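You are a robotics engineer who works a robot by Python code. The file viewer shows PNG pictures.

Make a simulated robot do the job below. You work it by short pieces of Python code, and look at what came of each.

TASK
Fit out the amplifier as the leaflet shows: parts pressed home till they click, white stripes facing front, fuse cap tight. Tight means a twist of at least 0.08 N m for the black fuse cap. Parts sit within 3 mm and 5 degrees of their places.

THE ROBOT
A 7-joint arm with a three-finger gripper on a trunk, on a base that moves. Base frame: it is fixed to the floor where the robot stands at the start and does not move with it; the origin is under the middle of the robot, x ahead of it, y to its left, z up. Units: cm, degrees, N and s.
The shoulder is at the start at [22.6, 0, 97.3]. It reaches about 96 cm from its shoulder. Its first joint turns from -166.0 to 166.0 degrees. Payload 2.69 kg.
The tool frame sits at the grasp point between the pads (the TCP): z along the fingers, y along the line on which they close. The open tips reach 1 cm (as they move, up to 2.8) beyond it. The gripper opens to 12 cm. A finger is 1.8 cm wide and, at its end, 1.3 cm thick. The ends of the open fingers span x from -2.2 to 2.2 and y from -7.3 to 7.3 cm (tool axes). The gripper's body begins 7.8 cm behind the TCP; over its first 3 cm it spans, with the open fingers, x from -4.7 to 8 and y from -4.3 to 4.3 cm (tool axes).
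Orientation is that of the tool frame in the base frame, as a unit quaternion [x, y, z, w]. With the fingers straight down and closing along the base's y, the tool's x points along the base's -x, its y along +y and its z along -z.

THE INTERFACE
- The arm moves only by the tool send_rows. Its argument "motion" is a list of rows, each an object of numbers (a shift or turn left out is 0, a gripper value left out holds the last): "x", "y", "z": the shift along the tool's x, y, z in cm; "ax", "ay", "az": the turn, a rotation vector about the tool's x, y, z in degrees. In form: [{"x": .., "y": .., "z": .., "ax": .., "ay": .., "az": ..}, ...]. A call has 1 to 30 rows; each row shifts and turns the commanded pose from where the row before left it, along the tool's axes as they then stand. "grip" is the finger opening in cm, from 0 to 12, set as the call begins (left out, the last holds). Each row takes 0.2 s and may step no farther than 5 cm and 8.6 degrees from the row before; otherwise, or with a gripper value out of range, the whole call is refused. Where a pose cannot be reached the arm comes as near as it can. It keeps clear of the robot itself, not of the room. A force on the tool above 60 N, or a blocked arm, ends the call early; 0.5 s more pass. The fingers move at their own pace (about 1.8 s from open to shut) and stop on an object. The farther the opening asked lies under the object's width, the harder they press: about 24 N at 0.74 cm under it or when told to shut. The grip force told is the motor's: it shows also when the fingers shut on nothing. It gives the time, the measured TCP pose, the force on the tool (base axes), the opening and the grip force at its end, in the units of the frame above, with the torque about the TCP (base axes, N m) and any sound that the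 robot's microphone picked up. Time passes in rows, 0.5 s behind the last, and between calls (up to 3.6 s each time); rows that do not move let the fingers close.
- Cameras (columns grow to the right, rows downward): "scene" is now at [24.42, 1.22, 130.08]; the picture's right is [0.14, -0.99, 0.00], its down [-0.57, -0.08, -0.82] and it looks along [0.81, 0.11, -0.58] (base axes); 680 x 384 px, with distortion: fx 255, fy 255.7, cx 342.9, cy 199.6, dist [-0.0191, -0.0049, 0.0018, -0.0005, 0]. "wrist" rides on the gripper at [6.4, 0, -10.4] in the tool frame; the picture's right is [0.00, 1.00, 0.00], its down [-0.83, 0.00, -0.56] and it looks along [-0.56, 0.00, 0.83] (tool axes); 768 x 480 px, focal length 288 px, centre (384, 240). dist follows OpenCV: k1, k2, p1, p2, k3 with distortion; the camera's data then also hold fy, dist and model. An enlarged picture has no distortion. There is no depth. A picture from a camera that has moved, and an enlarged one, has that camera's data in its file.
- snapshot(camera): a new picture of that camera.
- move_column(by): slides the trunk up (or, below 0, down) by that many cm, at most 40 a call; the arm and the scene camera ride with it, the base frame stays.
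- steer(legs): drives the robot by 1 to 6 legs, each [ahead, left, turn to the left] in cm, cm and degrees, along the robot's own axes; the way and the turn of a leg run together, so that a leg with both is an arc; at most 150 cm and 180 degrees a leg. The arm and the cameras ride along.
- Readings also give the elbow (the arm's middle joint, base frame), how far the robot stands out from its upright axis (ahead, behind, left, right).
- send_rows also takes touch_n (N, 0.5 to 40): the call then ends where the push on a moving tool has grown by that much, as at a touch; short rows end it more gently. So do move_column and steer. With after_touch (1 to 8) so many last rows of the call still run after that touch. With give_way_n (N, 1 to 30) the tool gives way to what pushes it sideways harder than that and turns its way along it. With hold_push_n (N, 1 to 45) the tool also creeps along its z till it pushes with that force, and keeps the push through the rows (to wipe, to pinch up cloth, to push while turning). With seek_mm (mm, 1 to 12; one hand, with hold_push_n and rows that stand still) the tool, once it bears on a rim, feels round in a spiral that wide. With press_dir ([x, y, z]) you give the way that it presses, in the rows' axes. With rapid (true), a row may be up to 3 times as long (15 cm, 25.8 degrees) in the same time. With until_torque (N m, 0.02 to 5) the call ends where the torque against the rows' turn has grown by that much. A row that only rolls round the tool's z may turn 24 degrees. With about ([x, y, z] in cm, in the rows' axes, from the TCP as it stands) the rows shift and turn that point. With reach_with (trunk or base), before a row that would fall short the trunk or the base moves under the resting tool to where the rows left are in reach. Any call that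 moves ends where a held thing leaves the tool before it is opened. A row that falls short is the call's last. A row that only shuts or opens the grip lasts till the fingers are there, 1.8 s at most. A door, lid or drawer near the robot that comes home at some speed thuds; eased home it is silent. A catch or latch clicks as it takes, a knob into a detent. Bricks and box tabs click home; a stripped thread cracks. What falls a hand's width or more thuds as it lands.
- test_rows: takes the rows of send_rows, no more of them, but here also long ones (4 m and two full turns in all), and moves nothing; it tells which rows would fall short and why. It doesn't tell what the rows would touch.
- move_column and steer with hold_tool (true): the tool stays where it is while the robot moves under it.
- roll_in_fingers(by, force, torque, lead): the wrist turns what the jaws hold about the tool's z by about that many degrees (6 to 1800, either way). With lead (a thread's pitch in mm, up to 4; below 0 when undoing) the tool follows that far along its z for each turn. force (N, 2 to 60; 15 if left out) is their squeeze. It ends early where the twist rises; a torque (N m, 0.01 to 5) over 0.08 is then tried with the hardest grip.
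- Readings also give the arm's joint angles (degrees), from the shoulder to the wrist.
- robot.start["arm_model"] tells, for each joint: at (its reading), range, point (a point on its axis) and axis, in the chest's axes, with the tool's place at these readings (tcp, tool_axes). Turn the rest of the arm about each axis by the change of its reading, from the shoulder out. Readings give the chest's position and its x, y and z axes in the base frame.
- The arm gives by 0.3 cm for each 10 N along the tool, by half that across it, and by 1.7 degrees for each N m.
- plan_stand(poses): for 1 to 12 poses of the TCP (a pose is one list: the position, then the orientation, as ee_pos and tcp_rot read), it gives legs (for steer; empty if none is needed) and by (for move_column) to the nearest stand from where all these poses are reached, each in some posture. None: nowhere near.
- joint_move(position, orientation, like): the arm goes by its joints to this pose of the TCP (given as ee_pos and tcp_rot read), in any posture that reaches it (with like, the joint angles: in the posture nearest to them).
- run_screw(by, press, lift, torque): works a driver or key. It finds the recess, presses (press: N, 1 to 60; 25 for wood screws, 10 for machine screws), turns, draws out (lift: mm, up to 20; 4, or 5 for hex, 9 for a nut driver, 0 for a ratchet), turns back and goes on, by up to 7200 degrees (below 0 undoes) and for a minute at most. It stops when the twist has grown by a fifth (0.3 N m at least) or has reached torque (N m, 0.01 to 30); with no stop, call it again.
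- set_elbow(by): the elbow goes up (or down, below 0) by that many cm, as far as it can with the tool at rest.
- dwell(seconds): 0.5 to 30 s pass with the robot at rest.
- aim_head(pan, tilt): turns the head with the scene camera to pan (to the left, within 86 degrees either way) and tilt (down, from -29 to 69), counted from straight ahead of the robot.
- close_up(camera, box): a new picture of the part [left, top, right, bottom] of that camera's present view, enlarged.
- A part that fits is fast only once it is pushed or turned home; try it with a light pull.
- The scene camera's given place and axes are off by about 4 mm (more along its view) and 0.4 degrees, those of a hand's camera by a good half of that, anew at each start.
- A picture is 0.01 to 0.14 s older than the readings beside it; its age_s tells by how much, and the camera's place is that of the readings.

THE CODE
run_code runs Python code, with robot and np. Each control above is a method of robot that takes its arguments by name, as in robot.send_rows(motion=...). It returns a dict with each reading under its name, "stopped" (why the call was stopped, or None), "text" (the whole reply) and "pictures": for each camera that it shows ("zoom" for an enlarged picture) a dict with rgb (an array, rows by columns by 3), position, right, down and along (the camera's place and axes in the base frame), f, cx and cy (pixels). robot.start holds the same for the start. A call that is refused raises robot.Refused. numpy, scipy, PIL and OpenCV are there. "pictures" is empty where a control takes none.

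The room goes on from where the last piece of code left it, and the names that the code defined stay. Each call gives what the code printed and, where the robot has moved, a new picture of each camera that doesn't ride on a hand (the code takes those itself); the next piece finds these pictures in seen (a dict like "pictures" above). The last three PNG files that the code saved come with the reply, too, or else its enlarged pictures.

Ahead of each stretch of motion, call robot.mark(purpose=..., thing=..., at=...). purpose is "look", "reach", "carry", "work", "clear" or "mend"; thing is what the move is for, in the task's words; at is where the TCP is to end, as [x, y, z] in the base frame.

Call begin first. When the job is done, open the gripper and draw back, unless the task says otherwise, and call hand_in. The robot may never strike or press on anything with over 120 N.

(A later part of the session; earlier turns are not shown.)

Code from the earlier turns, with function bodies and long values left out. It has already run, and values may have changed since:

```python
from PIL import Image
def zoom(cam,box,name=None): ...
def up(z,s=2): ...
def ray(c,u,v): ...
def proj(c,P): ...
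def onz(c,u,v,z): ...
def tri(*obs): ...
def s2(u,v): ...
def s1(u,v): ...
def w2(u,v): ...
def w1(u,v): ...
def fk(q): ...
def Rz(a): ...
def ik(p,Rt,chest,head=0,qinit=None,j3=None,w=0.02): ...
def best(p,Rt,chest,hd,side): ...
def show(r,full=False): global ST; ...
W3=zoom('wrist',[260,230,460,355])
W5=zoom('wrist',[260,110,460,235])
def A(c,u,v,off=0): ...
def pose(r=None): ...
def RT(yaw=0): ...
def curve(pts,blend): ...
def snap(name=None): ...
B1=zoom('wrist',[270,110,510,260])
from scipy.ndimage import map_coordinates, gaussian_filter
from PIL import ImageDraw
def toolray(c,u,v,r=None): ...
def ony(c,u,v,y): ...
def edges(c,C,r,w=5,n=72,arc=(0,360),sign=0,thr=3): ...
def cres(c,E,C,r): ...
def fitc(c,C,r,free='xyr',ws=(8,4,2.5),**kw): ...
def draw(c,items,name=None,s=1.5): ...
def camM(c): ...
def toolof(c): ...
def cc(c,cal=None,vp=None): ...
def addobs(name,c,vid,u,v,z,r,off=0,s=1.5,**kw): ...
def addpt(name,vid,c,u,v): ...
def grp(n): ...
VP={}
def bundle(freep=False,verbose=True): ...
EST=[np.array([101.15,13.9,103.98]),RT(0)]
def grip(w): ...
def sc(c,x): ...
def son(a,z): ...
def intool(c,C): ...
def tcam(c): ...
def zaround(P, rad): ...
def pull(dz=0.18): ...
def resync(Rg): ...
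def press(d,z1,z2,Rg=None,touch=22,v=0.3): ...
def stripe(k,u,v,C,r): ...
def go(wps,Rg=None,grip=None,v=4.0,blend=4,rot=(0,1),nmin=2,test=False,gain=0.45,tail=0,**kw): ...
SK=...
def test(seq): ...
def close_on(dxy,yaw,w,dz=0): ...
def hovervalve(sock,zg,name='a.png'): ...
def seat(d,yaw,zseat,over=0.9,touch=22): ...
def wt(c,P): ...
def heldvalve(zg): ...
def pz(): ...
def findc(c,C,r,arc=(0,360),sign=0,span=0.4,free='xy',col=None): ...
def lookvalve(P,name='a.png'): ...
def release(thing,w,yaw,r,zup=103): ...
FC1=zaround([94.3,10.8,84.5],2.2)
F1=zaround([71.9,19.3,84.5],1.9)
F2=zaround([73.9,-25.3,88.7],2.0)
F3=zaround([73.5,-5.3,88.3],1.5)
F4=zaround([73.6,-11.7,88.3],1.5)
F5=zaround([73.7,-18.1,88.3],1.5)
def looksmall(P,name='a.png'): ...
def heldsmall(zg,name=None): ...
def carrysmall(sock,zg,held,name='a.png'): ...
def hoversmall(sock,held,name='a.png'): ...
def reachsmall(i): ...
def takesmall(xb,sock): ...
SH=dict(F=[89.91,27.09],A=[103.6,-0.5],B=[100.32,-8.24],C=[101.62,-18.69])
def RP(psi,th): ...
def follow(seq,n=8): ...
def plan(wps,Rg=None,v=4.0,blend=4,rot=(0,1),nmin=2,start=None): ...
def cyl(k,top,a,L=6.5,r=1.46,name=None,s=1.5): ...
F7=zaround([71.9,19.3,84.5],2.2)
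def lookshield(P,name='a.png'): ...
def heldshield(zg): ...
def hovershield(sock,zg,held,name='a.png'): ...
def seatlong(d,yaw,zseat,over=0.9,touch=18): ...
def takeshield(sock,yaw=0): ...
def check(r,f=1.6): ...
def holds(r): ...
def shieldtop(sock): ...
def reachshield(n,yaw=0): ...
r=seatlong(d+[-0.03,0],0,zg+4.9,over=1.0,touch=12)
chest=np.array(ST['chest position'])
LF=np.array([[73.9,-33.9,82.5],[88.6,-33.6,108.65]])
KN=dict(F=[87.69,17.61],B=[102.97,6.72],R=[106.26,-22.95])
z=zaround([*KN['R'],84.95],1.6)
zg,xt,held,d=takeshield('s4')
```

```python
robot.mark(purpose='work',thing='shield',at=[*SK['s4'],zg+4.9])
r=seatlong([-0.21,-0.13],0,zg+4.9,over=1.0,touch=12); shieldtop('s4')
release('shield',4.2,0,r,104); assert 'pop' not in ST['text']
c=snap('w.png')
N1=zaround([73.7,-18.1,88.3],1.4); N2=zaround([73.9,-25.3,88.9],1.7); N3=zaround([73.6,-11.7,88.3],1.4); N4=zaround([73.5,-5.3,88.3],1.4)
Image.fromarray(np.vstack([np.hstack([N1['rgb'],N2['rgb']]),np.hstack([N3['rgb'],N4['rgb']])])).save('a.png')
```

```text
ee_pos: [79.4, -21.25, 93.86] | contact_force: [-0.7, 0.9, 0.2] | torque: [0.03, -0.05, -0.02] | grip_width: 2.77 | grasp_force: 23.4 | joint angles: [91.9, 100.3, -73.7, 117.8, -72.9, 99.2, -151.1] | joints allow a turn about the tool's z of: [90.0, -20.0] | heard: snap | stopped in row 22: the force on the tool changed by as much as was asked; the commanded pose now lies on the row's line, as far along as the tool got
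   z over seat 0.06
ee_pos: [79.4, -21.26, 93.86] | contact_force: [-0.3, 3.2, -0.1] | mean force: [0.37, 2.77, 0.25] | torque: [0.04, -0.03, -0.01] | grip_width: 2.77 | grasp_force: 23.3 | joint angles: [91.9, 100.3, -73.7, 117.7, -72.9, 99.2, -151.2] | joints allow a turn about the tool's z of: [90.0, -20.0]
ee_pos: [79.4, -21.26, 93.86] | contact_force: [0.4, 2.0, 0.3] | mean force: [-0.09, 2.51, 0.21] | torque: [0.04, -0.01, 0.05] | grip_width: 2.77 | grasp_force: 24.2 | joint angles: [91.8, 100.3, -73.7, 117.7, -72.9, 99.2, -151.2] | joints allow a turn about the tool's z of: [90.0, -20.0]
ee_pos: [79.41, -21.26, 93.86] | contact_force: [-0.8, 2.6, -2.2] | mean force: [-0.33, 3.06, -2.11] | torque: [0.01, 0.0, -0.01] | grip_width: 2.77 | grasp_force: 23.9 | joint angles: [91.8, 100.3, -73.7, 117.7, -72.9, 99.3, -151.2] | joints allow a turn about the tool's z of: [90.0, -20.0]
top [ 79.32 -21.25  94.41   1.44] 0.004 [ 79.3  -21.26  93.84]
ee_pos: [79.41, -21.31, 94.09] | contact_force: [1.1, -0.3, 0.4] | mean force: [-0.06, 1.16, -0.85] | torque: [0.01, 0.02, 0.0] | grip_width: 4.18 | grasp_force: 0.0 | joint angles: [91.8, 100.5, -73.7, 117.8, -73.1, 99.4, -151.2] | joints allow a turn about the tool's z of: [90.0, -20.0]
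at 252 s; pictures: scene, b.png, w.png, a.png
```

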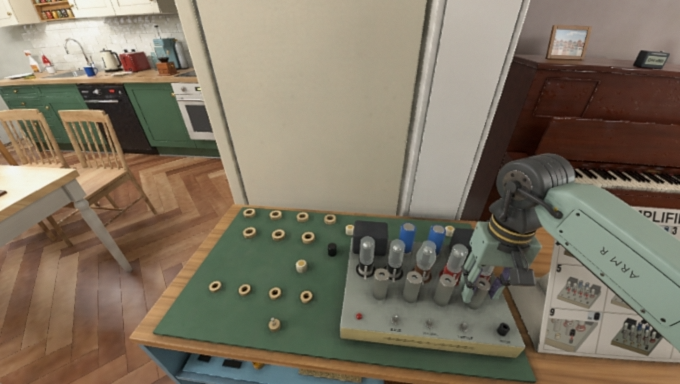

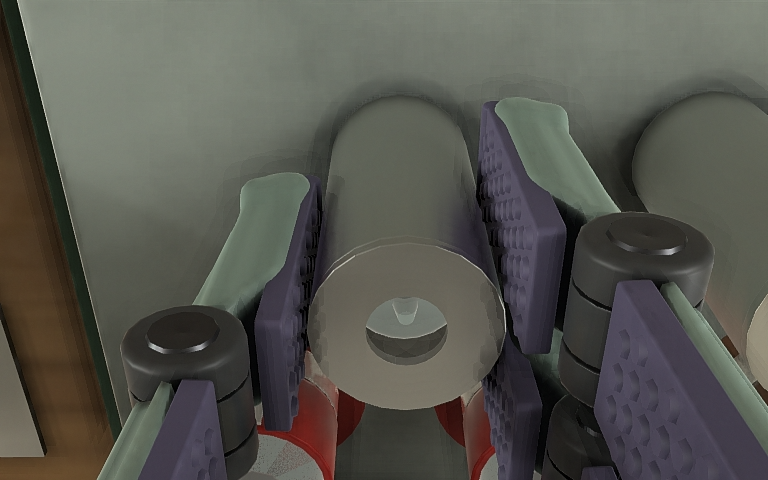

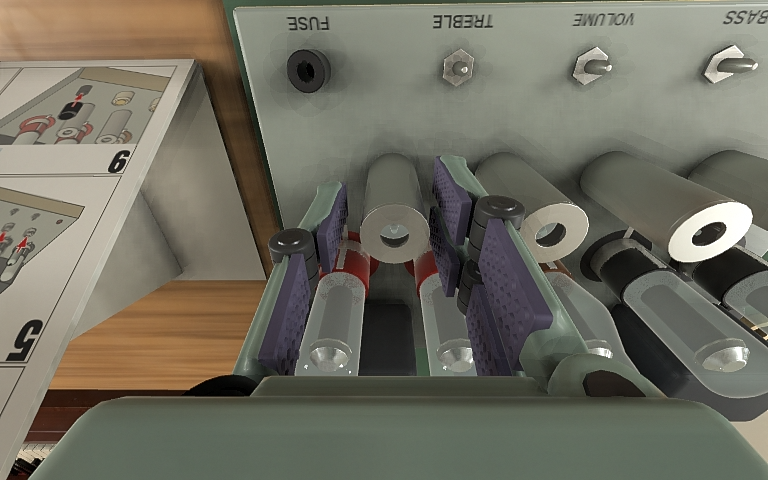

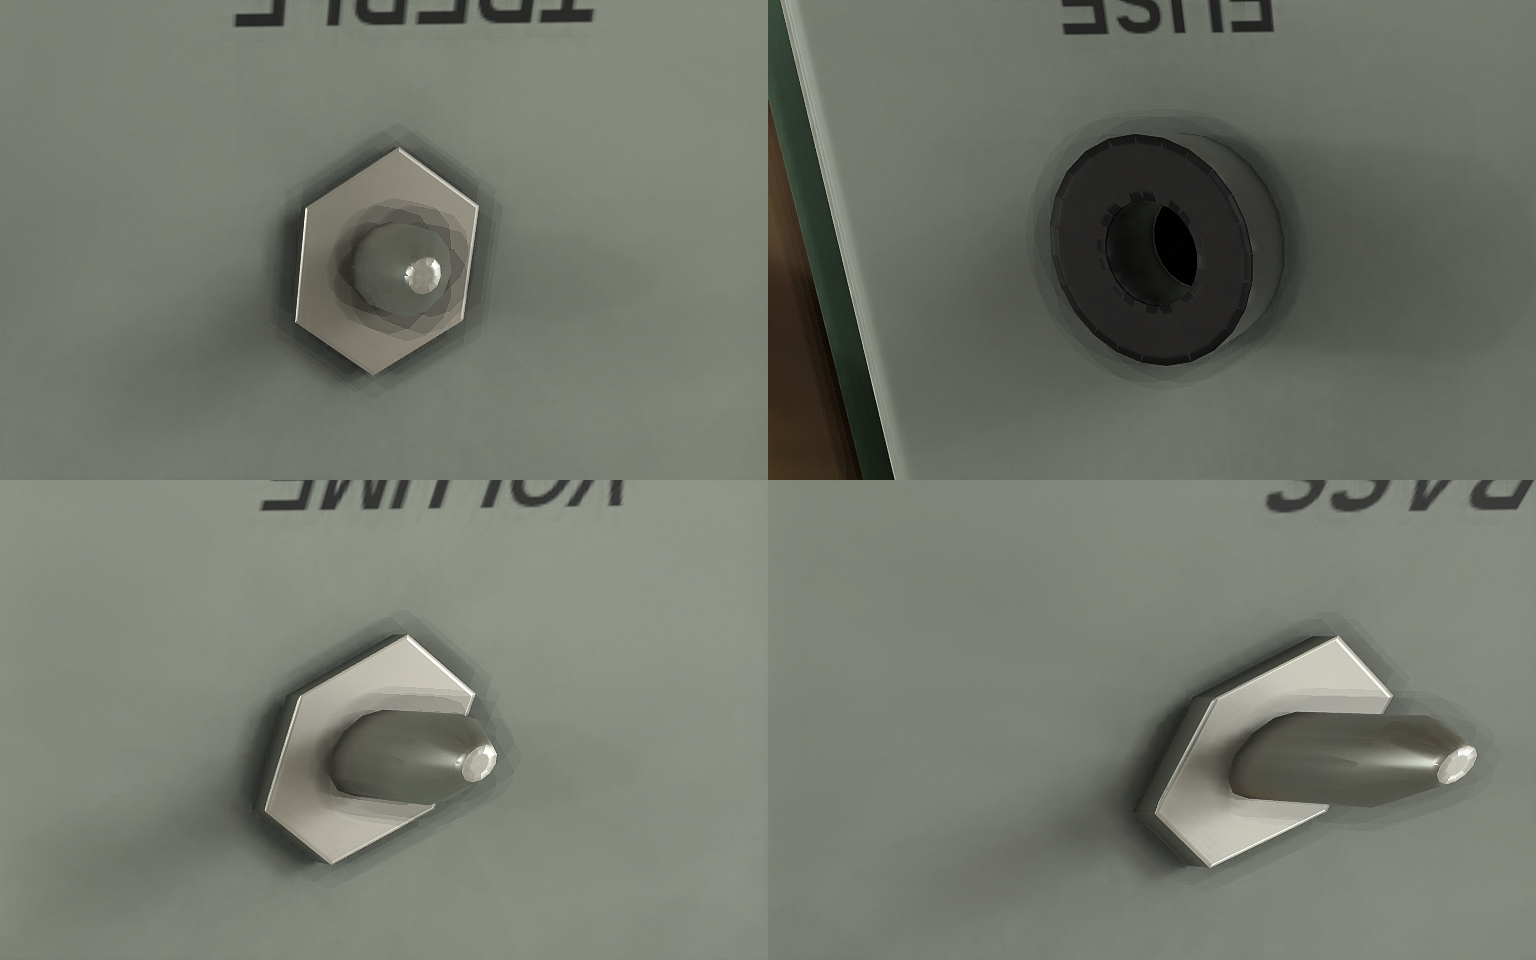

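```python
SF={}
for n,(Fa,ua),(Na,ub) in [('bass',(F3,(365,274)),(N4,(689,284))),('vol',(F4,(344,267)),(N3,(478,283))),('treb',(F5,(327,268)),(N1,(423,275))),('fuse',(F2,(62,257)),(N2,(384,250)))]:
    P,e=tri((cc(Fa),*ua),(cc(Na),*ub)); SF[n]=P; print(n,P,e,onz(cc(Na),*ub,P[2]))
k=cc(N1); print('nut',[onz(k,*uv,88.0) for uv in [(399,149),(373,374),(305,208),(462,320)]])
k=cc(N4); print('nut',[onz(k,*uv,88.0) for uv in [(570,157),(443,386)]], 'shaft r',onz(k,560,232,88.3),onz(k,545,322,88.3))
k=cc(N2); print('holder',findc(k,SF['fuse'],0.85,free='xyr',span=.15)[0::2],findc(k,SF['fuse'],0.38,free='xyr',span=.1)[0::2],findc(k,[*SF['fuse'][:2],87.78],0.85,free='xyz',arc=(30,150),span=.1)[0::2])
print('fuse top',tri((cc(F1),444,255),(cc(F7),260,218),(cc(W5,vp=VP[1]),315/1.5,152/1.5)))
print('fuse stand',tri((cc(F1),374,237),(cc(F7),430,229)))
k=cc(FC1); print('cap',tri((k,322,198),(cc(W3,vp=VP[1]),142/1.5,158/1.5)))
k=cc(B1,vp=VP[2]); print('knob body',findc(k,[*KN['B'],83.0],1.3,free='xyr',arc=(120,240),span=.2)[0::2])
```

```text
bass [73.68 -5.24 89.46] [0.05, 0.05] [73.73 -5.22 89.46]
vol [ 73.75 -11.65  89.45] [0.06, 0.06] [ 73.8  -11.63  89.45]
treb [ 73.82 -18.05  89.44] [0.05, 0.05] [ 73.87 -18.05  89.44]
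fuse [ 73.9  -25.14  89.67] [0.03, 0.03] [ 73.93 -25.13  89.67]
nut [array([ 73.09, -18.03,  88.  ]), array([ 74.67, -18.02,  88.  ]), array([ 73.49, -18.73,  88.  ]), array([ 74.28, -17.34,  88.  ])]
nut [array([72.94, -5.17, 88.  ]), array([74.53, -5.15, 88.  ])] shaft r [73.43 -5.22 88.3 ] [74.05 -4.92 88.3 ]
holder (array([ 73.95, -25.14,  89.67,   0.85]), 0.0029134559779626645) (array([ 73.95, -25.15,  89.67,   0.39]), 0.001589919604053247) (array([ 73.96, -25.19,  87.84,   0.85]), 0.0017994822222057172)
fuse top (array([71.84, 19.38, 86.  ]), [0.03, 0.08, 0.06])
fuse stand (array([71.82, 19.43, 83.96]), [0.04, 0.04])
cap (array([93.8 , 10.77, 85.92]), [0.02, 0.02])
knob body (array([102.98,   6.75,  83.  ,   1.36]), 0.00359994693014809)
at 252 s; pictures: none, as the robot has not moved
```

```python
SF=dict(bass=[73.71,-5.23],vol=[73.78,-11.64],treb=[73.85,-18.05],fuse=[73.93,-25.14])
def lookknob(P,name='a.png'):
    G1=zoom('wrist',[312,130,456,240]); T=tcam(G1); p=cc(G1)['tool'][0]
    xt,E,m=findc(T,wt(G1,[*P,84.97]),0.8,free='xyz',span=.4)
    xb,E,m2=findc(T,[*xt[:2],xt[2]-1.97],1.36,arc=(115,245),span=.12); print('top',xt,round(m,3),'foot',xb,round(m2,3),p)
    draw(T,[xt,xb],name); return xt
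def reachknob(n,yaw,via,zh):
    robot.mark(purpose='reach',thing='knob',at=[*KN[n],85.95])
    go([*via,[*KN[n],zh],[*KN[n],90]],RT(yaw),v=4,blend=[2.5]*len(via)+[4],rot=(0.25,0.7),grip=4.5)
    z=zaround([*KN[n],84.97],1.8); k=cc(z); x,E,m=findc(k,[*KN[n],84.97],0.8,span=.5,free='xyz'); print('knob',x,round(m,3),k['tool'][0])
    x,E,m=findc(k,[*KN[n],84.97],0.8,span=.5); assert m<0.012
    tg=EST[0][:2]+x[:2]-k['tool'][0][:2]
    go([[*tg,89],[*tg,85.95]],RT(yaw),v=1.2,blend=0.5)
    KN[n]=list(x[:2]); return lookknob(KN[n])
test([([79.4,-21.3,104],0),([*KN['R'],103.5],-15),([*KN['R'],85.9],-15),([*KN['R'],104],-15),([73.85,-18,104],0),([73.85,-18,90.5],0)])
xt=reachknob('R',-15,[[*EST[0][:2],104.5]],103.5); print(ST['elbow'])
```

```text
every row is in reach
ee_pos: [106.05, -22.96, 89.86] | contact_force: [0.1, 0.0, 0.9] | torque: [0.04, -0.01, -0.01] | grip_width: 4.46 | grasp_force: 0.0 | joint angles: [49.4, 99.6, -89.2, 57.6, -82.3, 96.0, -156.2] | joints allow a turn about the tool's z of: [330.0, -10.0]
   off target [-0.09 -0.04 -0.17] [-0.11  0.25 -0.16]
knob [106.16 -22.76  84.85   0.8 ] 0.002 [106.07 -22.73  89.8 ]
ee_pos: [106.09, -22.83, 85.95] | contact_force: [0.0, 0.5, -0.3] | torque: [0.03, -0.03, 0.01] | grip_width: 4.46 | grasp_force: 0.1 | joint angles: [50.1, 96.6, -90.8, 59.4, -83.8, 92.9, -155.3] | joints allow a turn about the tool's z of: [330.0, -10.0]
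   off target [ 0.   -0.   -0.03] [-0.01  0.23 -0.15]
top [ 0.04 -0.02 -0.93  0.8 ] 0.003 foot [ 0.02 -0.02 -2.9   1.36] 0.006 [106.21 -22.85  85.89]
[70.01, -25.36, 107.22]
at 258 s; pictures: scene, a.png
```

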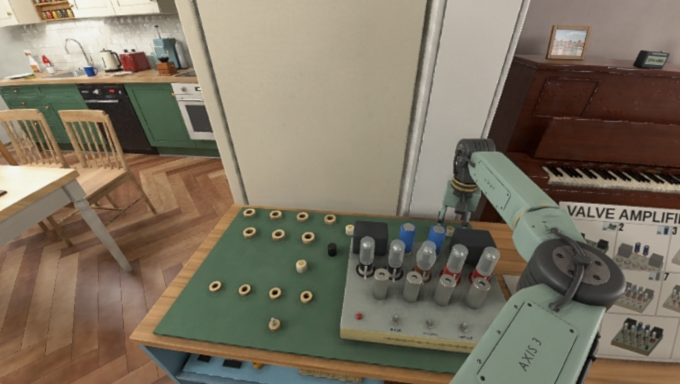

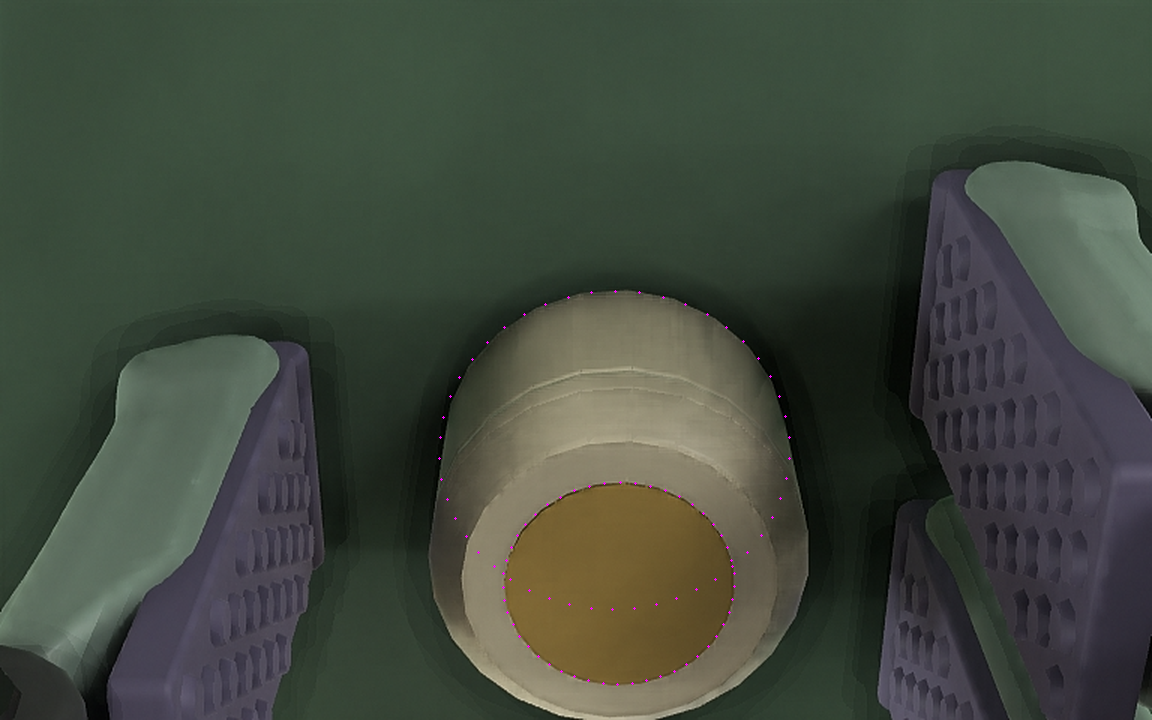

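```python
def heldknob():
    G1=zoom('wrist',[312,140,456,250]); T=tcam(G1)
    xt,E,m=findc(T,[0,-0.03,-0.95],0.8,free='xyz',span=.3)
    xb,E,m2=findc(T,[*xt[:2],xt[2]-1.97],1.35,arc=(115,245),span=.12); print('held top',xt,round(m,3),'foot',xb,round(m2,3)); return xt,xb
def takeknob(sh,via,zh):
    grip(1.5); assert 2.4<ST['grip_width']<2.9
    xt,xb=heldknob(); held=(xt[:2]+xb[:2])/2
    robot.mark(purpose='carry',thing='knob',at=[*SF[sh],88.0-xb[2]])
    hx=np.array(SF[sh])-held
    go([[*EST[0][:2],zh],*via,[*hx,zh],[*hx,94.3]],RT(0),v=4,blend=[4]+[5]*len(via)+[2.5],rot=(0.25,0.7))
    return heldknob()
xt,xb=takeknob('treb',[],104.5)
K=zoom('wrist',[320,110,448,210],'a.png'); k=cc(K); print(k['tool'][0])
def hexpts(C,z):
    th=np.radians(180.6+np.arange(6)*60); return np.stack([C[0]+0.79*np.cos(th),C[1]+0.79*np.sin(th),z+0*th],1)
im=Image.fromarray(up(K,1.5)); d_=ImageDraw.Draw(im)
for q in (proj(k,hexpts(SF['treb'],88.0))+.5)*1.5-.5: d_.ellipse([q[0]-2,q[1]-2,q[0]+2,q[1]+2],fill=(255,0,255))
im.save('a.png'); c=snap('w.png')
```

```text
ee_pos: [106.08, -22.82, 85.97] | contact_force: [-0.5, -0.8, -0.1] | mean force: [-0.35, 0.17, 0.08] | torque: [0.0, 0.01, 0.0] | grip_width: 2.61 | grasp_force: 23.6 | joint angles: [50.4, 96.6, -90.7, 59.9, -83.9, 92.6, -155.5] | joints allow a turn about the tool's z of: [330.0, -10.0]
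held top [ 0.07 -0.06 -0.93  0.8 ] 0.002 foot [ 0.02 -0.06 -2.9   1.35] 0.004
ee_pos: [73.69, -18.0, 94.17] | contact_force: [-0.2, -0.3, 0.2] | torque: [0.01, 0.0, -0.03] | grip_width: 2.61 | grasp_force: 24.1 | joint angles: [98.2, 99.9, -69.1, 129.2, -68.9, 99.5, -145.6] | joints allow a turn about the tool's z of: [70.0, -30.0]
   off target [-0.08 -0.03 -0.14] [-0.04 -0.01  0.27]
held top [ 0.07 -0.06 -0.92  0.8 ] 0.003 foot [ 0.03 -0.07 -2.89  1.35] 0.008
[ 73.76 -18.04  94.14]
at 263 s; pictures: scene, a.png, w.png
```

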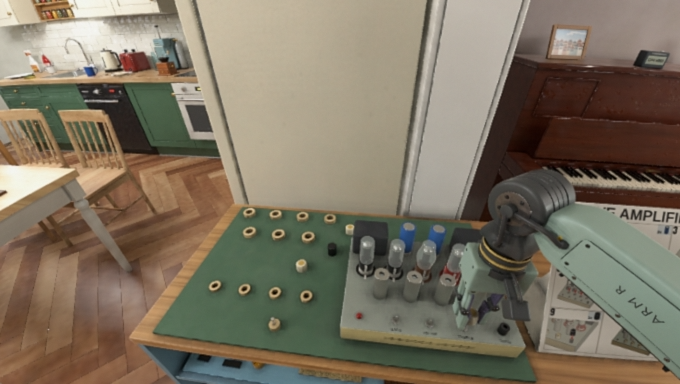

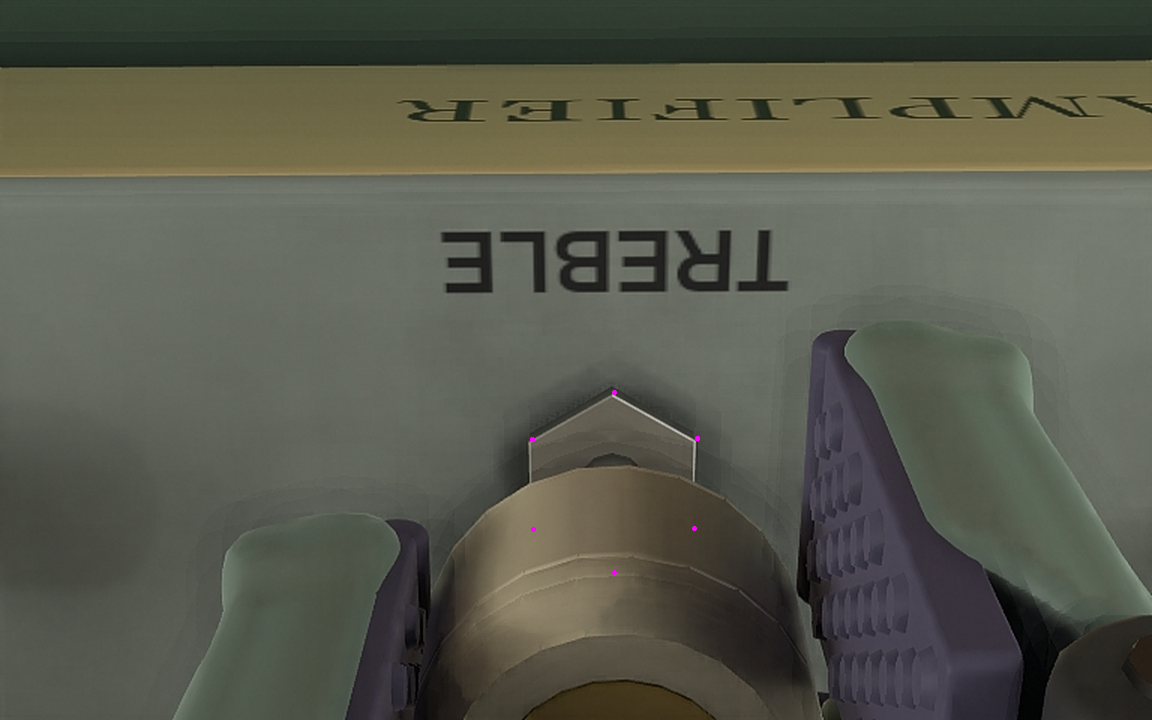

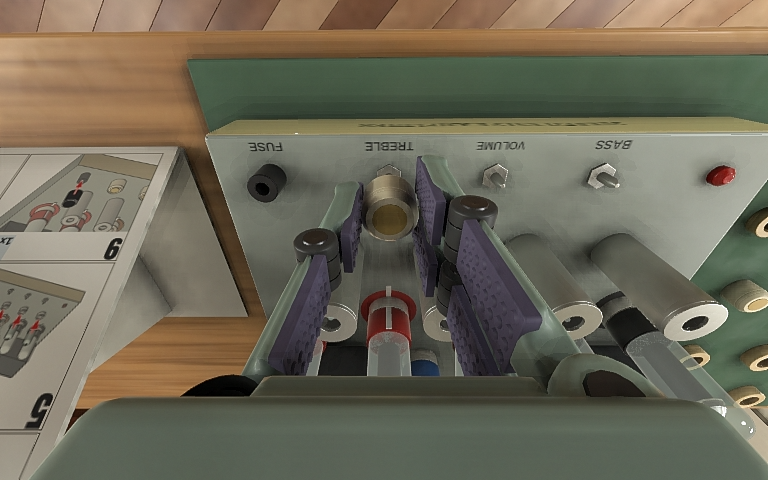

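```python
robot.mark(purpose='work',thing='knob',at=[*SF['treb'],90.9])
def seatknob(d,zseat=90.9,touch=15):
    tg=EST[0][:2]+np.array(d); z0=EST[0][2]
    rows=plan([[*tg,z0-0.45]],RT(0),v=0.5,nmin=1,start=tuple(EST))
    L=z0-0.45-(zseat+1.6); n=max(1,int(np.ceil(L/0.5))); rows+=[{'z':float(L/n)}]*n
    rows+=[{'z':0.25}]*11
    r=robot.send_rows(motion=rows,touch_n=touch); show(r); EST[:]=[pose(r)[0],RT(0)]
    print('   z over seat',round(pose(r)[0][2]-zseat,2))
    if 'snap' in r['text'] or 'click' in r['text']: r=check(r)
    else: print('NO CLICK')
    K=zoom('wrist',[312,130,456,250],'b.png'); k=cc(K); x,E,m=findc(k,k['tool'][0]+[0,0,-0.9],0.8,free='xyz',span=.3); print('top',x,round(m,3),k['tool'][0])
    return r
r=seatknob([0.06,0.03])
```

```text
ee_pos: [73.7, -17.89, 91.11] | contact_force: [-4.3, -1.4, 2.8] | torque: [0.04, 0.02, 0.01] | grip_width: 2.61 | grasp_force: 24.3 | joint angles: [98.5, 97.5, -72.9, 131.2, -73.0, 97.5, -145.2] | joints allow a turn about the tool's z of: [100.0, -30.0] | heard: snap | stopped in row 13: the force on the tool changed by as much as was asked; the commanded pose now lies on the row's line, as far along as the tool got
   z over seat 0.21
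ee_pos: [73.71, -17.89, 91.11] | contact_force: [-2.9, -0.4, -0.1] | mean force: [-3.08, -0.39, 0.07] | torque: [-0.02, 0.08, -0.04] | grip_width: 2.61 | grasp_force: 23.7 | joint angles: [98.5, 97.5, -72.9, 131.2, -73.0, 97.5, -145.2] | joints allow a turn about the tool's z of: [100.0, -30.0]
ee_pos: [73.71, -17.89, 91.11] | contact_force: [-3.2, -0.4, -2.6] | mean force: [-3.33, -0.59, -2.67] | torque: [0.01, 0.07, -0.01] | grip_width: 2.61 | grasp_force: 24.0 | joint angles: [98.5, 97.5, -72.9, 131.2, -73.0, 97.5, -145.2] | joints allow a turn about the tool's z of: [100.0, -30.0]
top [ 73.83 -18.1   90.18   0.8 ] 0.003 [ 73.76 -18.05  91.09]
at 268 s; pictures: scene, b.png
```

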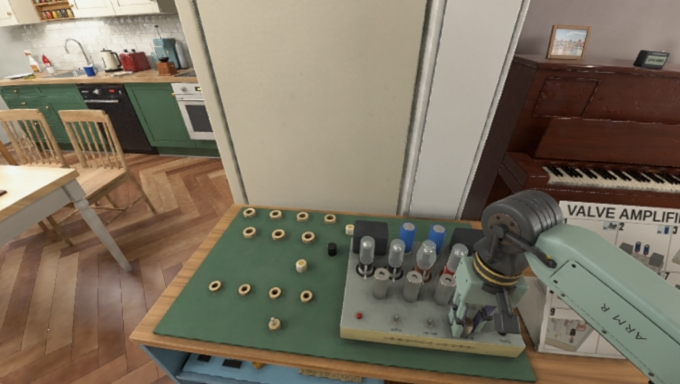

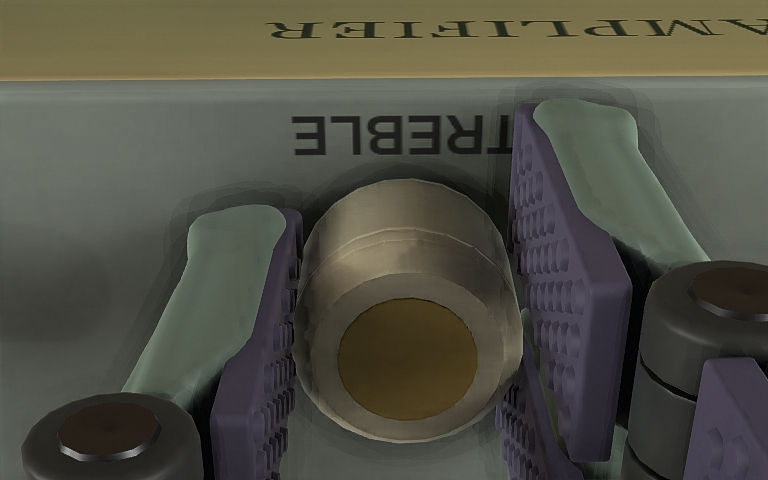

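```python
release('knob',4.4,0,r,104); assert 'pop' not in ST['text']
xt=reachknob('B',-10,[[*EST[0][:2],104]],103.5)
```

```text
ee_pos: [73.83, -18.12, 91.25] | contact_force: [0.5, -1.0, 0.6] | mean force: [-1.0, -0.35, -0.62] | torque: [-0.01, 0.02, 0.04] | grip_width: 4.41 | grasp_force: 0.1 | joint angles: [98.3, 97.6, -72.8, 131.0, -72.9, 97.5, -145.2] | joints allow a turn about the tool's z of: [100.0, -30.0]
ee_pos: [102.97, 6.79, 90.04] | contact_force: [0.5, -0.6, 0.9] | torque: [-0.02, -0.02, -0.01] | grip_width: 4.49 | grasp_force: 0.1 | joint angles: [34.2, 104.2, -91.1, 79.9, -75.8, 91.2, -124.3] | joints allow a turn about the tool's z of: [300.0, -50.0]
   off target [-0.01  0.06  0.05] [ 0.08 -0.09  0.21]
knob [102.9    6.89  84.93   0.8 ] 0.003 [102.95   6.77  90.05]
ee_pos: [102.95, 6.9, 85.91] | contact_force: [0.1, 1.3, 0.5] | torque: [0.02, 0.01, 0.01] | grip_width: 4.49 | grasp_force: 0.1 | joint angles: [34.4, 101.2, -93.5, 81.7, -78.3, 88.0, -122.9] | joints allow a turn about the tool's z of: [300.0, -50.0]
   off target [-0.01 -0.03 -0.03] [ 0.22 -0.02 -0.36]
top [ 0.   -0.   -0.98  0.8 ] 0.003 foot [-0.02 -0.01 -2.95  1.36] 0.005 [102.82   6.76  85.93]
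at 276 s; pictures: scene, a.png
```

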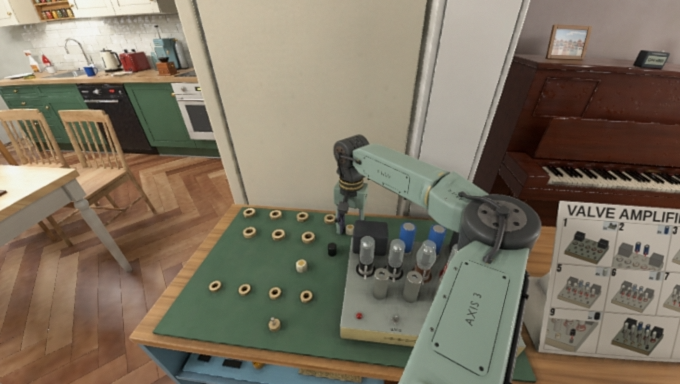

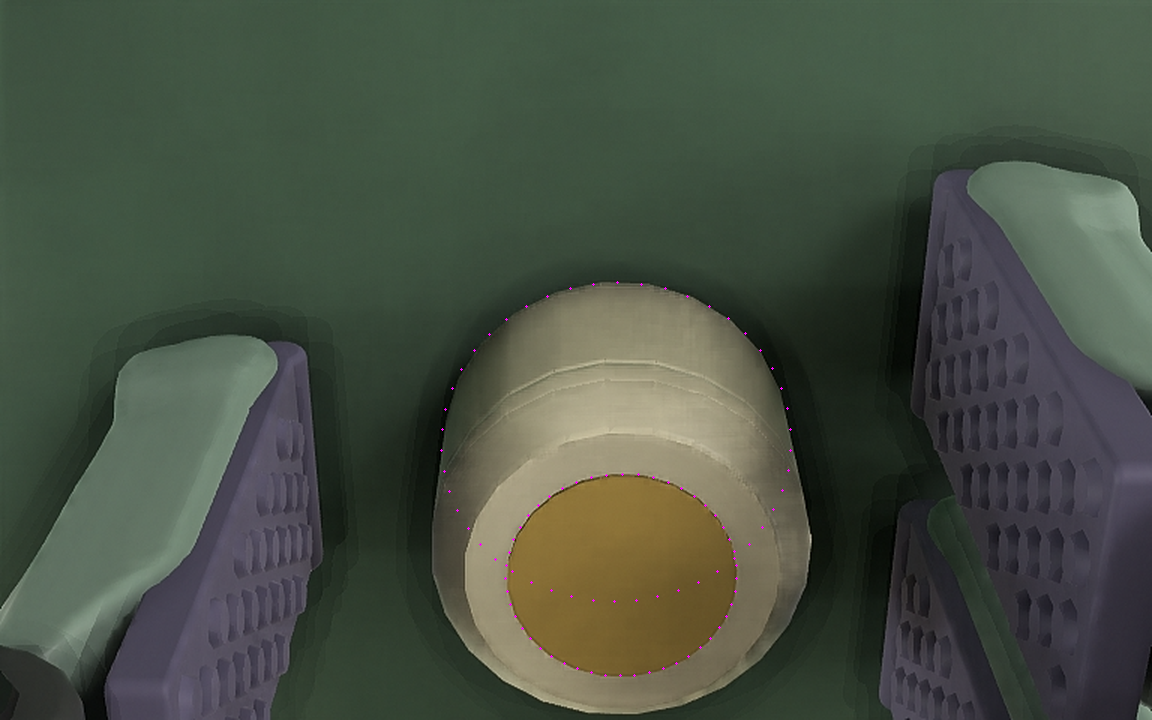

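```python
def hoverknob(sh,held):
    K=zoom('wrist',[320,110,448,210]); k=cc(K); p=k['tool'][0]
    im=gaussian_filter(K['rgb'].astype(float).mean(2),1.0); bst=(-1,None)
    for dx in np.arange(-.35,.351,.0125):
        for dy in np.arange(-.35,.351,.0125):
            C=np.array(SF[sh])+[dx,dy]; H=hexpts(C,88.0); c0=np.array([*C,88.0]); t=np.linspace(.1,.9,14)[:,None]
            P=np.vstack([H[0]+t*(H[1]-H[0]),H[0]+t*(H[5]-H[0]),H[1]+.3*t*(H[2]-H[1]),H[5]+.3*t*(H[4]-H[5])])
            a_=proj(k,c0+(P-c0)*0.97); b_=proj(k,c0+(P-c0)*1.04)
            s=np.mean(map_coordinates(im,[a_[:,1],a_[:,0]],order=1)-map_coordinates(im,[b_[:,1],b_[:,0]],order=1))
            if s>bst[0]: bst=(s,C)
    C=bst[1]; d=C-p[:2]-held; print('nut',C,round(bst[0],1),'tool',p,'move',d)
    im=Image.fromarray(up(K,1.5)); d_=ImageDraw.Draw(im)
    for q in (proj(k,hexpts(C,88.0))+.5)*1.5-.5: d_.ellipse([q[0]-2,q[1]-2,q[0]+2,q[1]+2],fill=(255,0,255))
    im.save('a.png'); return d
xt,xb=takeknob('vol',[],104.3); d=hoverknob('vol',(xt[:2]+xb[:2])/2)
```

```text
ee_pos: [102.95, 6.9, 85.9] | contact_force: [-0.2, -0.9, -0.1] | mean force: [0.03, -0.07, 0.06] | torque: [-0.06, 0.01, 0.01] | grip_width: 2.62 | grasp_force: 23.6 | joint angles: [34.4, 101.2, -93.5, 81.7, -78.3, 88.0, -122.9] | joints allow a turn about the tool's z of: [300.0, -50.0]
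held top [-0.   -0.04 -0.96  0.8 ] 0.002 foot [-0.04 -0.05 -2.93  1.35] 0.004
ee_pos: [73.8, -11.69, 94.36] | contact_force: [-0.3, -0.6, -0.8] | torque: [-0.02, 0.0, 0.01] | grip_width: 2.62 | grasp_force: 23.4 | joint angles: [91.8, 103.2, -67.7, 133.6, -65.1, 96.5, -134.1] | joints allow a turn about the tool's z of: [50.0, -40.0]
   off target [-0.03 -0.12  0.09] [-0.26  0.    0.07]
held top [ 0.   -0.04 -0.96  0.8 ] 0.002 foot [-0.03 -0.06 -2.93  1.35] 0.008
nut [ 73.64 -11.77] 56.4 tool [ 73.74 -11.73  94.43] move [-0.08  0.02]
at 282 s; pictures: scene, a.png
```

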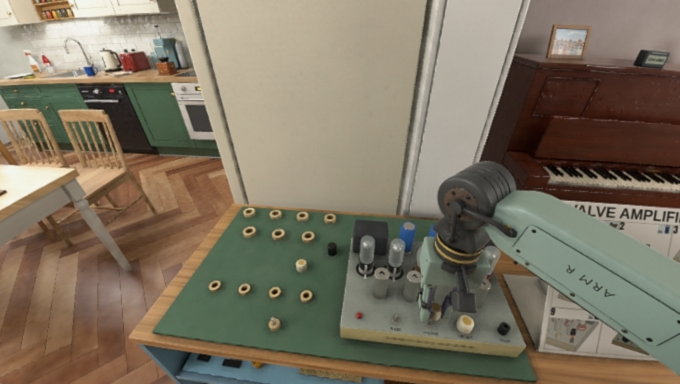

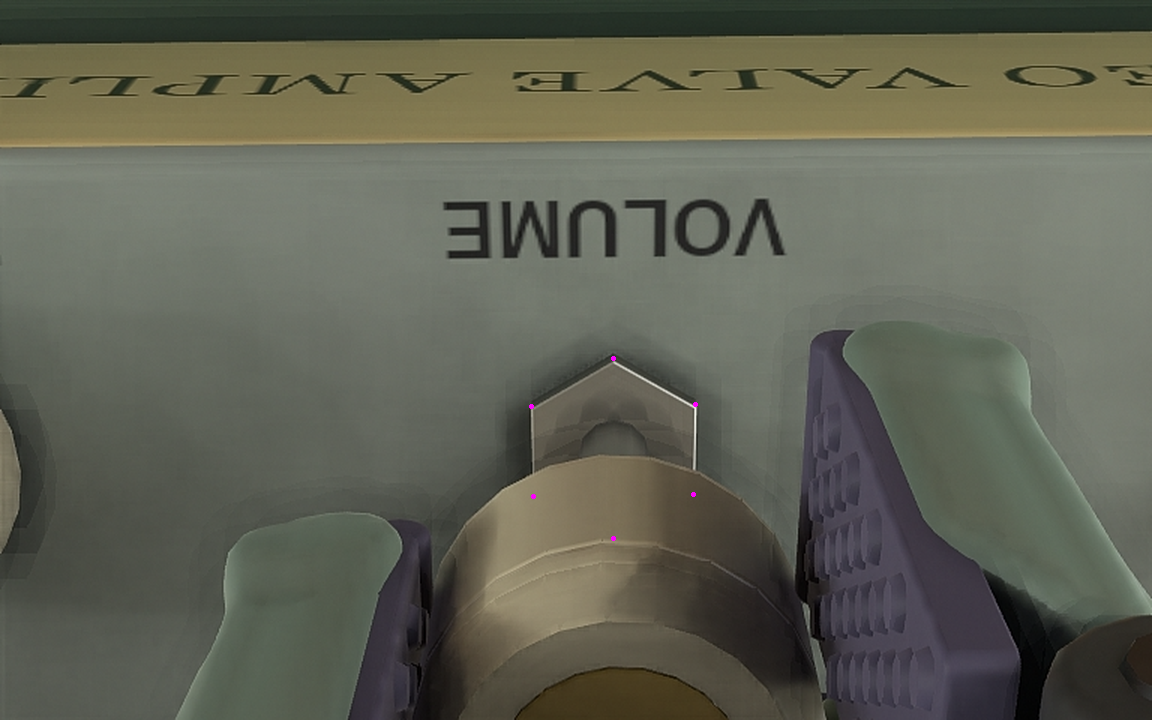

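```python
robot.mark(purpose='work',thing='knob',at=[*SF['vol'],91.1])
r=seatknob(d+[-0.03,0],zseat=91.1)
release('knob',4.3,0,r,99); assert 'pop' not in ST['text']
xt=reachknob('F',0,[[*EST[0][:2],99],[75.5,8,99]],97)
```

```text
ee_pos: [73.61, -11.62, 91.25] | contact_force: [-0.4, -0.3, 0.4] | torque: [0.0, 0.01, -0.03] | grip_width: 2.62 | grasp_force: 23.2 | joint angles: [92.1, 100.7, -72.1, 135.9, -69.5, 94.3, -133.7] | joints allow a turn about the tool's z of: [70.0, -40.0] | heard: snap | stopped in row 14: the force on the tool changed by as much as was asked; the commanded pose now lies on the row's line, as far along as the tool got
   z over seat 0.15
ee_pos: [73.61, -11.62, 91.25] | contact_force: [1.5, -0.4, 0.7] | mean force: [0.22, -0.62, 0.23] | torque: [-0.03, 0.0, -0.05] | grip_width: 2.62 | grasp_force: 23.6 | joint angles: [92.1, 100.7, -72.1, 135.9, -69.5, 94.3, -133.6] | joints allow a turn about the tool's z of: [70.0, -40.0]
ee_pos: [73.61, -11.62, 91.26] | contact_force: [0.4, 0.1, 0.1] | mean force: [0.04, -0.19, -0.56] | torque: [0.02, -0.01, -0.03] | grip_width: 2.62 | grasp_force: 23.0 | joint angles: [92.2, 100.6, -72.1, 135.9, -69.5, 94.3, -133.7] | joints allow a turn about the tool's z of: [70.0, -40.0]
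ee_pos: [73.61, -11.61, 91.26] | contact_force: [0.9, -3.1, -2.7] | mean force: [0.35, -2.96, -3.03] | torque: [0.03, 0.01, -0.05] | grip_width: 2.62 | grasp_force: 23.3 | joint angles: [92.1, 100.7, -72.1, 135.9, -69.5, 94.3, -133.5] | joints allow a turn about the tool's z of: [70.0, -40.0]
top [ 73.79 -11.54  90.21   0.8 ] 0.003 [ 73.79 -11.5   91.17]
ee_pos: [73.61, -11.62, 91.25] | contact_force: [-0.1, 0.3, -0.3] | mean force: [-0.22, -0.18, 0.08] | torque: [0.02, 0.0, -0.02] | grip_width: 4.27 | grasp_force: 0.1 | joint angles: [92.1, 100.6, -72.1, 135.9, -69.5, 94.3, -133.7] | joints allow a turn about the tool's z of: [70.0, -40.0]
ee_pos: [87.7, 17.57, 90.06] | contact_force: [-0.8, -0.1, 0.8] | torque: [-0.01, 0.01, -0.02] | grip_width: 4.44 | grasp_force: 0.0 | joint angles: [33.8, 106.3, -86.0, 108.5, -73.2, 88.7, -104.8] | joints allow a turn about the tool's z of: [280.0, -70.0]
   off target [ 0.07 -0.04 -0.08] [-0.12  0.05 -0.09]
knob [87.77 17.61 84.81  0.8 ] 0.002 [87.82 17.56 89.79]
ee_pos: [87.58, 17.61, 85.8] | contact_force: [0.2, -1.2, 0.3] | torque: [-0.01, 0.02, -0.03] | grip_width: 4.44 | grasp_force: 0.0 | joint angles: [33.5, 103.6, -89.8, 110.3, -77.2, 85.6, -103.6] | joints allow a turn about the tool's z of: [280.0, -70.0]
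   off target [-0.04  0.   -0.16] [-0.09  0.04 -0.07]
top [ 0.05 -0.05 -0.86  0.8 ] 0.003 foot [ 0.03 -0.06 -2.83  1.36] 0.006 [87.55 17.66 85.78]
at 294 s; pictures: scene, b.png, a.png
```

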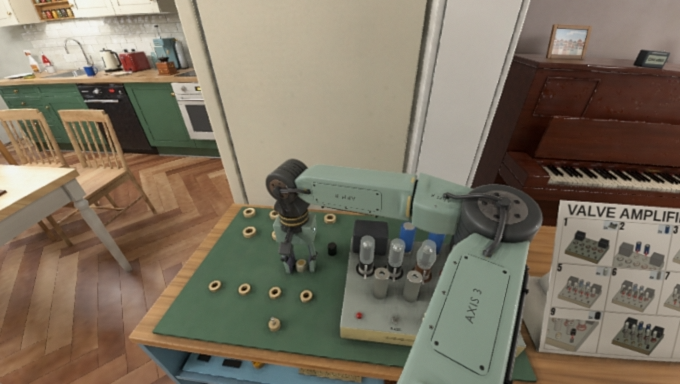

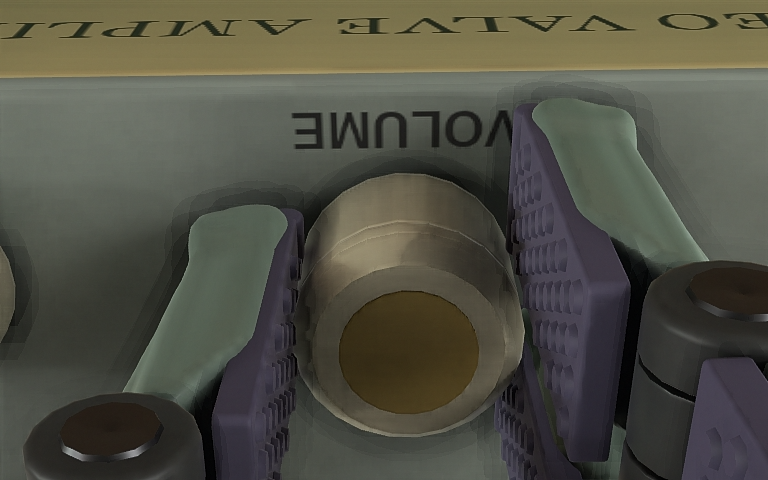

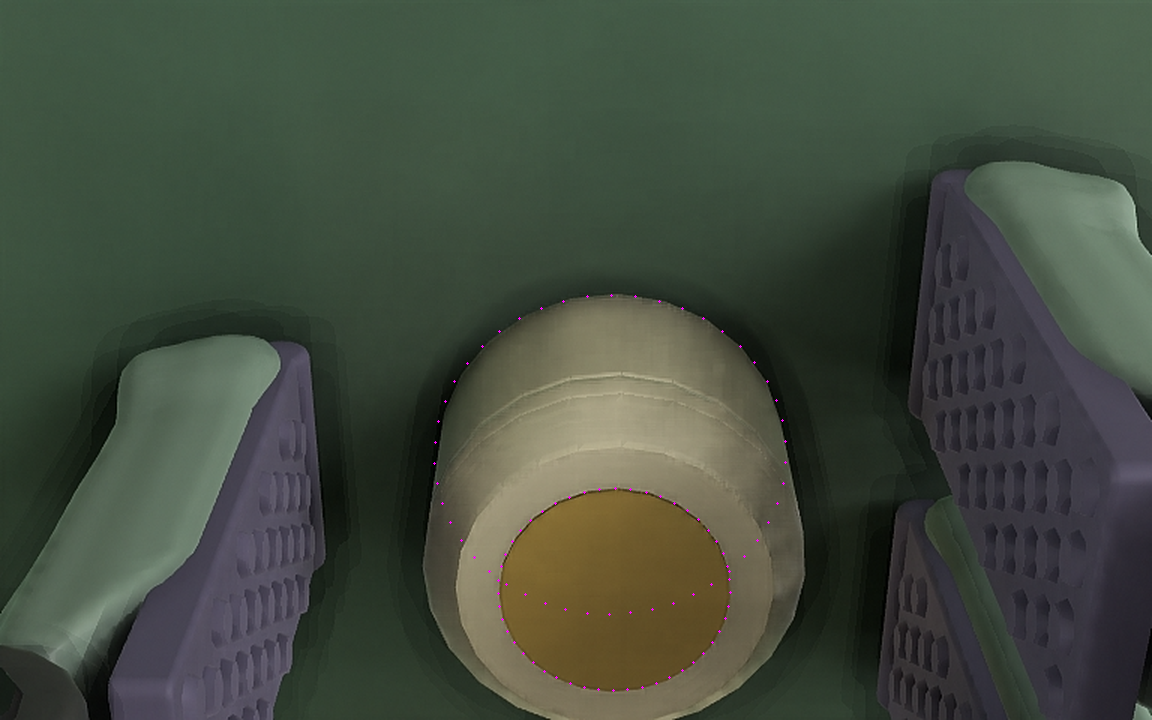

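```python
test([([87.6,17.6,98.5],0),([74.5,8,98.5],0),([73.7,-5.2,98.5],0),([73.7,-5.2,90],0)])
xt,xb=takeknob('bass',[[74.5,8,98.5]],98.5); d=hoverknob('bass',(xt[:2]+xb[:2])/2)
```

```text
every row is in reach
ee_pos: [87.57, 17.6, 85.81] | contact_force: [-0.1, -0.3, 0.0] | mean force: [-0.14, -0.09, 0.01] | torque: [-0.03, -0.01, 0.01] | grip_width: 2.65 | grasp_force: 24.0 | joint angles: [33.5, 103.6, -89.8, 110.3, -77.2, 85.5, -103.6] | joints allow a turn about the tool's z of: [280.0, -70.0]
held top [ 0.08 -0.03 -0.84  0.8 ] 0.003 foot [ 0.04 -0.03 -2.81  1.35] 0.004
ee_pos: [73.62, -5.28, 94.18] | contact_force: [0.0, 0.3, -0.2] | torque: [-0.01, -0.03, 0.04] | grip_width: 2.65 | grasp_force: 23.6 | joint angles: [82.7, 104.2, -66.6, 136.7, -63.2, 95.0, -121.8] | joints allow a turn about the tool's z of: [40.0, -60.0]
   off target [ 0.   -0.1  -0.12] [-0.06  0.03 -0.12]
held top [ 0.09 -0.03 -0.85  0.8 ] 0.003 foot [ 0.05 -0.04 -2.82  1.35] 0.007
nut [73.65 -5.36] 67.1 tool [73.69 -5.31 94.18] move [-0.11 -0.01]
at 299 s; pictures: scene, a.png
```

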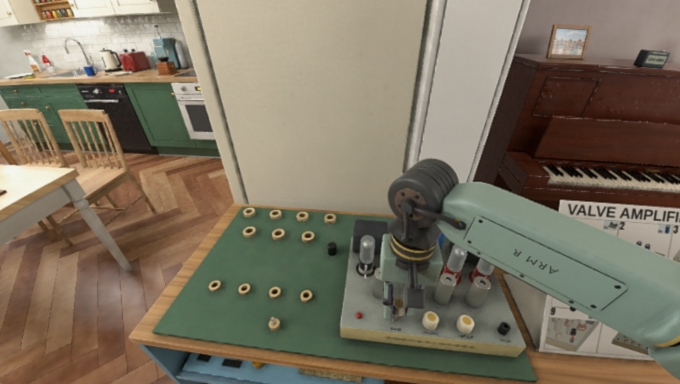

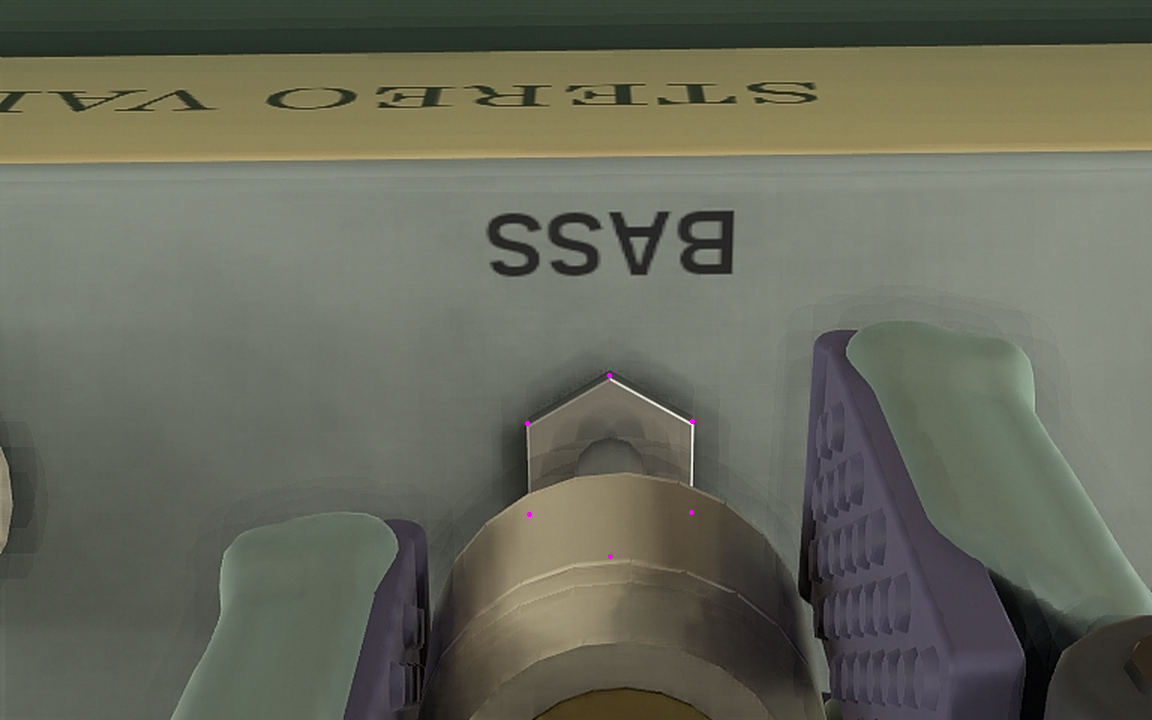

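```python
robot.mark(purpose='work',thing='knob',at=[*SF['bass'],91.05])
r=seatknob(d+[-0.03,0],zseat=91.05)
release('knob',4.2,0,r,96); assert 'pop' not in ST['text']
FU=np.array([71.83,19.4])
robot.mark(purpose='reach',thing='fuse',at=[FU[0]+0.79,FU[1],87.6])
go([[*EST[0][:2],95.8]],RT(0),v=3,test=True)
test([([73.7,-5.2,96],0),([72.6,19.4,95],0),([72.6,19.4,87.3],0),([72.6,19.4,96],0),([74.7,-25.1,96],0),([74.7,-25.1,92],0)])
```

```text
ee_pos: [73.52, -5.26, 91.0] | contact_force: [0.7, 1.0, -0.4] | torque: [-0.05, 0.01, 0.0] | grip_width: 2.65 | grasp_force: 24.1 | joint angles: [82.7, 102.1, -71.2, 139.3, -68.1, 92.9, -121.0] | joints allow a turn about the tool's z of: [60.0, -50.0] | heard: snap | stopped in row 14: the force on the tool changed by as much as was asked; the commanded pose now lies on the row's line, as far along as the tool got
   z over seat -0.05
ee_pos: [73.52, -5.26, 91.01] | contact_force: [-0.4, 0.6, 0.0] | mean force: [0.37, -0.14, 0.17] | torque: [-0.02, 0.01, -0.03] | grip_width: 2.65 | grasp_force: 24.1 | joint angles: [82.8, 102.1, -71.2, 139.3, -68.1, 92.8, -121.0] | joints allow a turn about the tool's z of: [60.0, -50.0]
ee_pos: [73.52, -5.26, 91.0] | contact_force: [0.5, 0.1, -0.2] | mean force: [0.4, 0.34, -0.15] | torque: [-0.03, 0.01, -0.02] | grip_width: 2.65 | grasp_force: 23.9 | joint angles: [82.8, 102.1, -71.2, 139.3, -68.1, 92.8, -121.0] | joints allow a turn about the tool's z of: [60.0, -50.0]
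ee_pos: [73.52, -5.26, 91.01] | contact_force: [0.1, 0.5, -3.4] | mean force: [-0.26, -0.07, -3.06] | torque: [-0.06, 0.04, -0.04] | grip_width: 2.65 | grasp_force: 23.7 | joint angles: [82.8, 102.1, -71.2, 139.3, -68.0, 92.8, -121.0] | joints allow a turn about the tool's z of: [60.0, -50.0]
top [73.58 -5.3  90.17  0.8 ] 0.003 [73.5  -5.27 91.02]
ee_pos: [73.5, -5.34, 91.27] | contact_force: [0.8, 0.7, -0.5] | mean force: [-0.19, -0.03, -1.09] | torque: [-0.01, 0.01, 0.04] | grip_width: 4.22 | grasp_force: 0.0 | joint angles: [83.0, 101.8, -71.0, 139.1, -67.8, 92.9, -121.3] | joints allow a turn about the tool's z of: [60.0, -50.0]
6 every row is in reach
every row is in reach
at 306 s; pictures: scene, b.png
```

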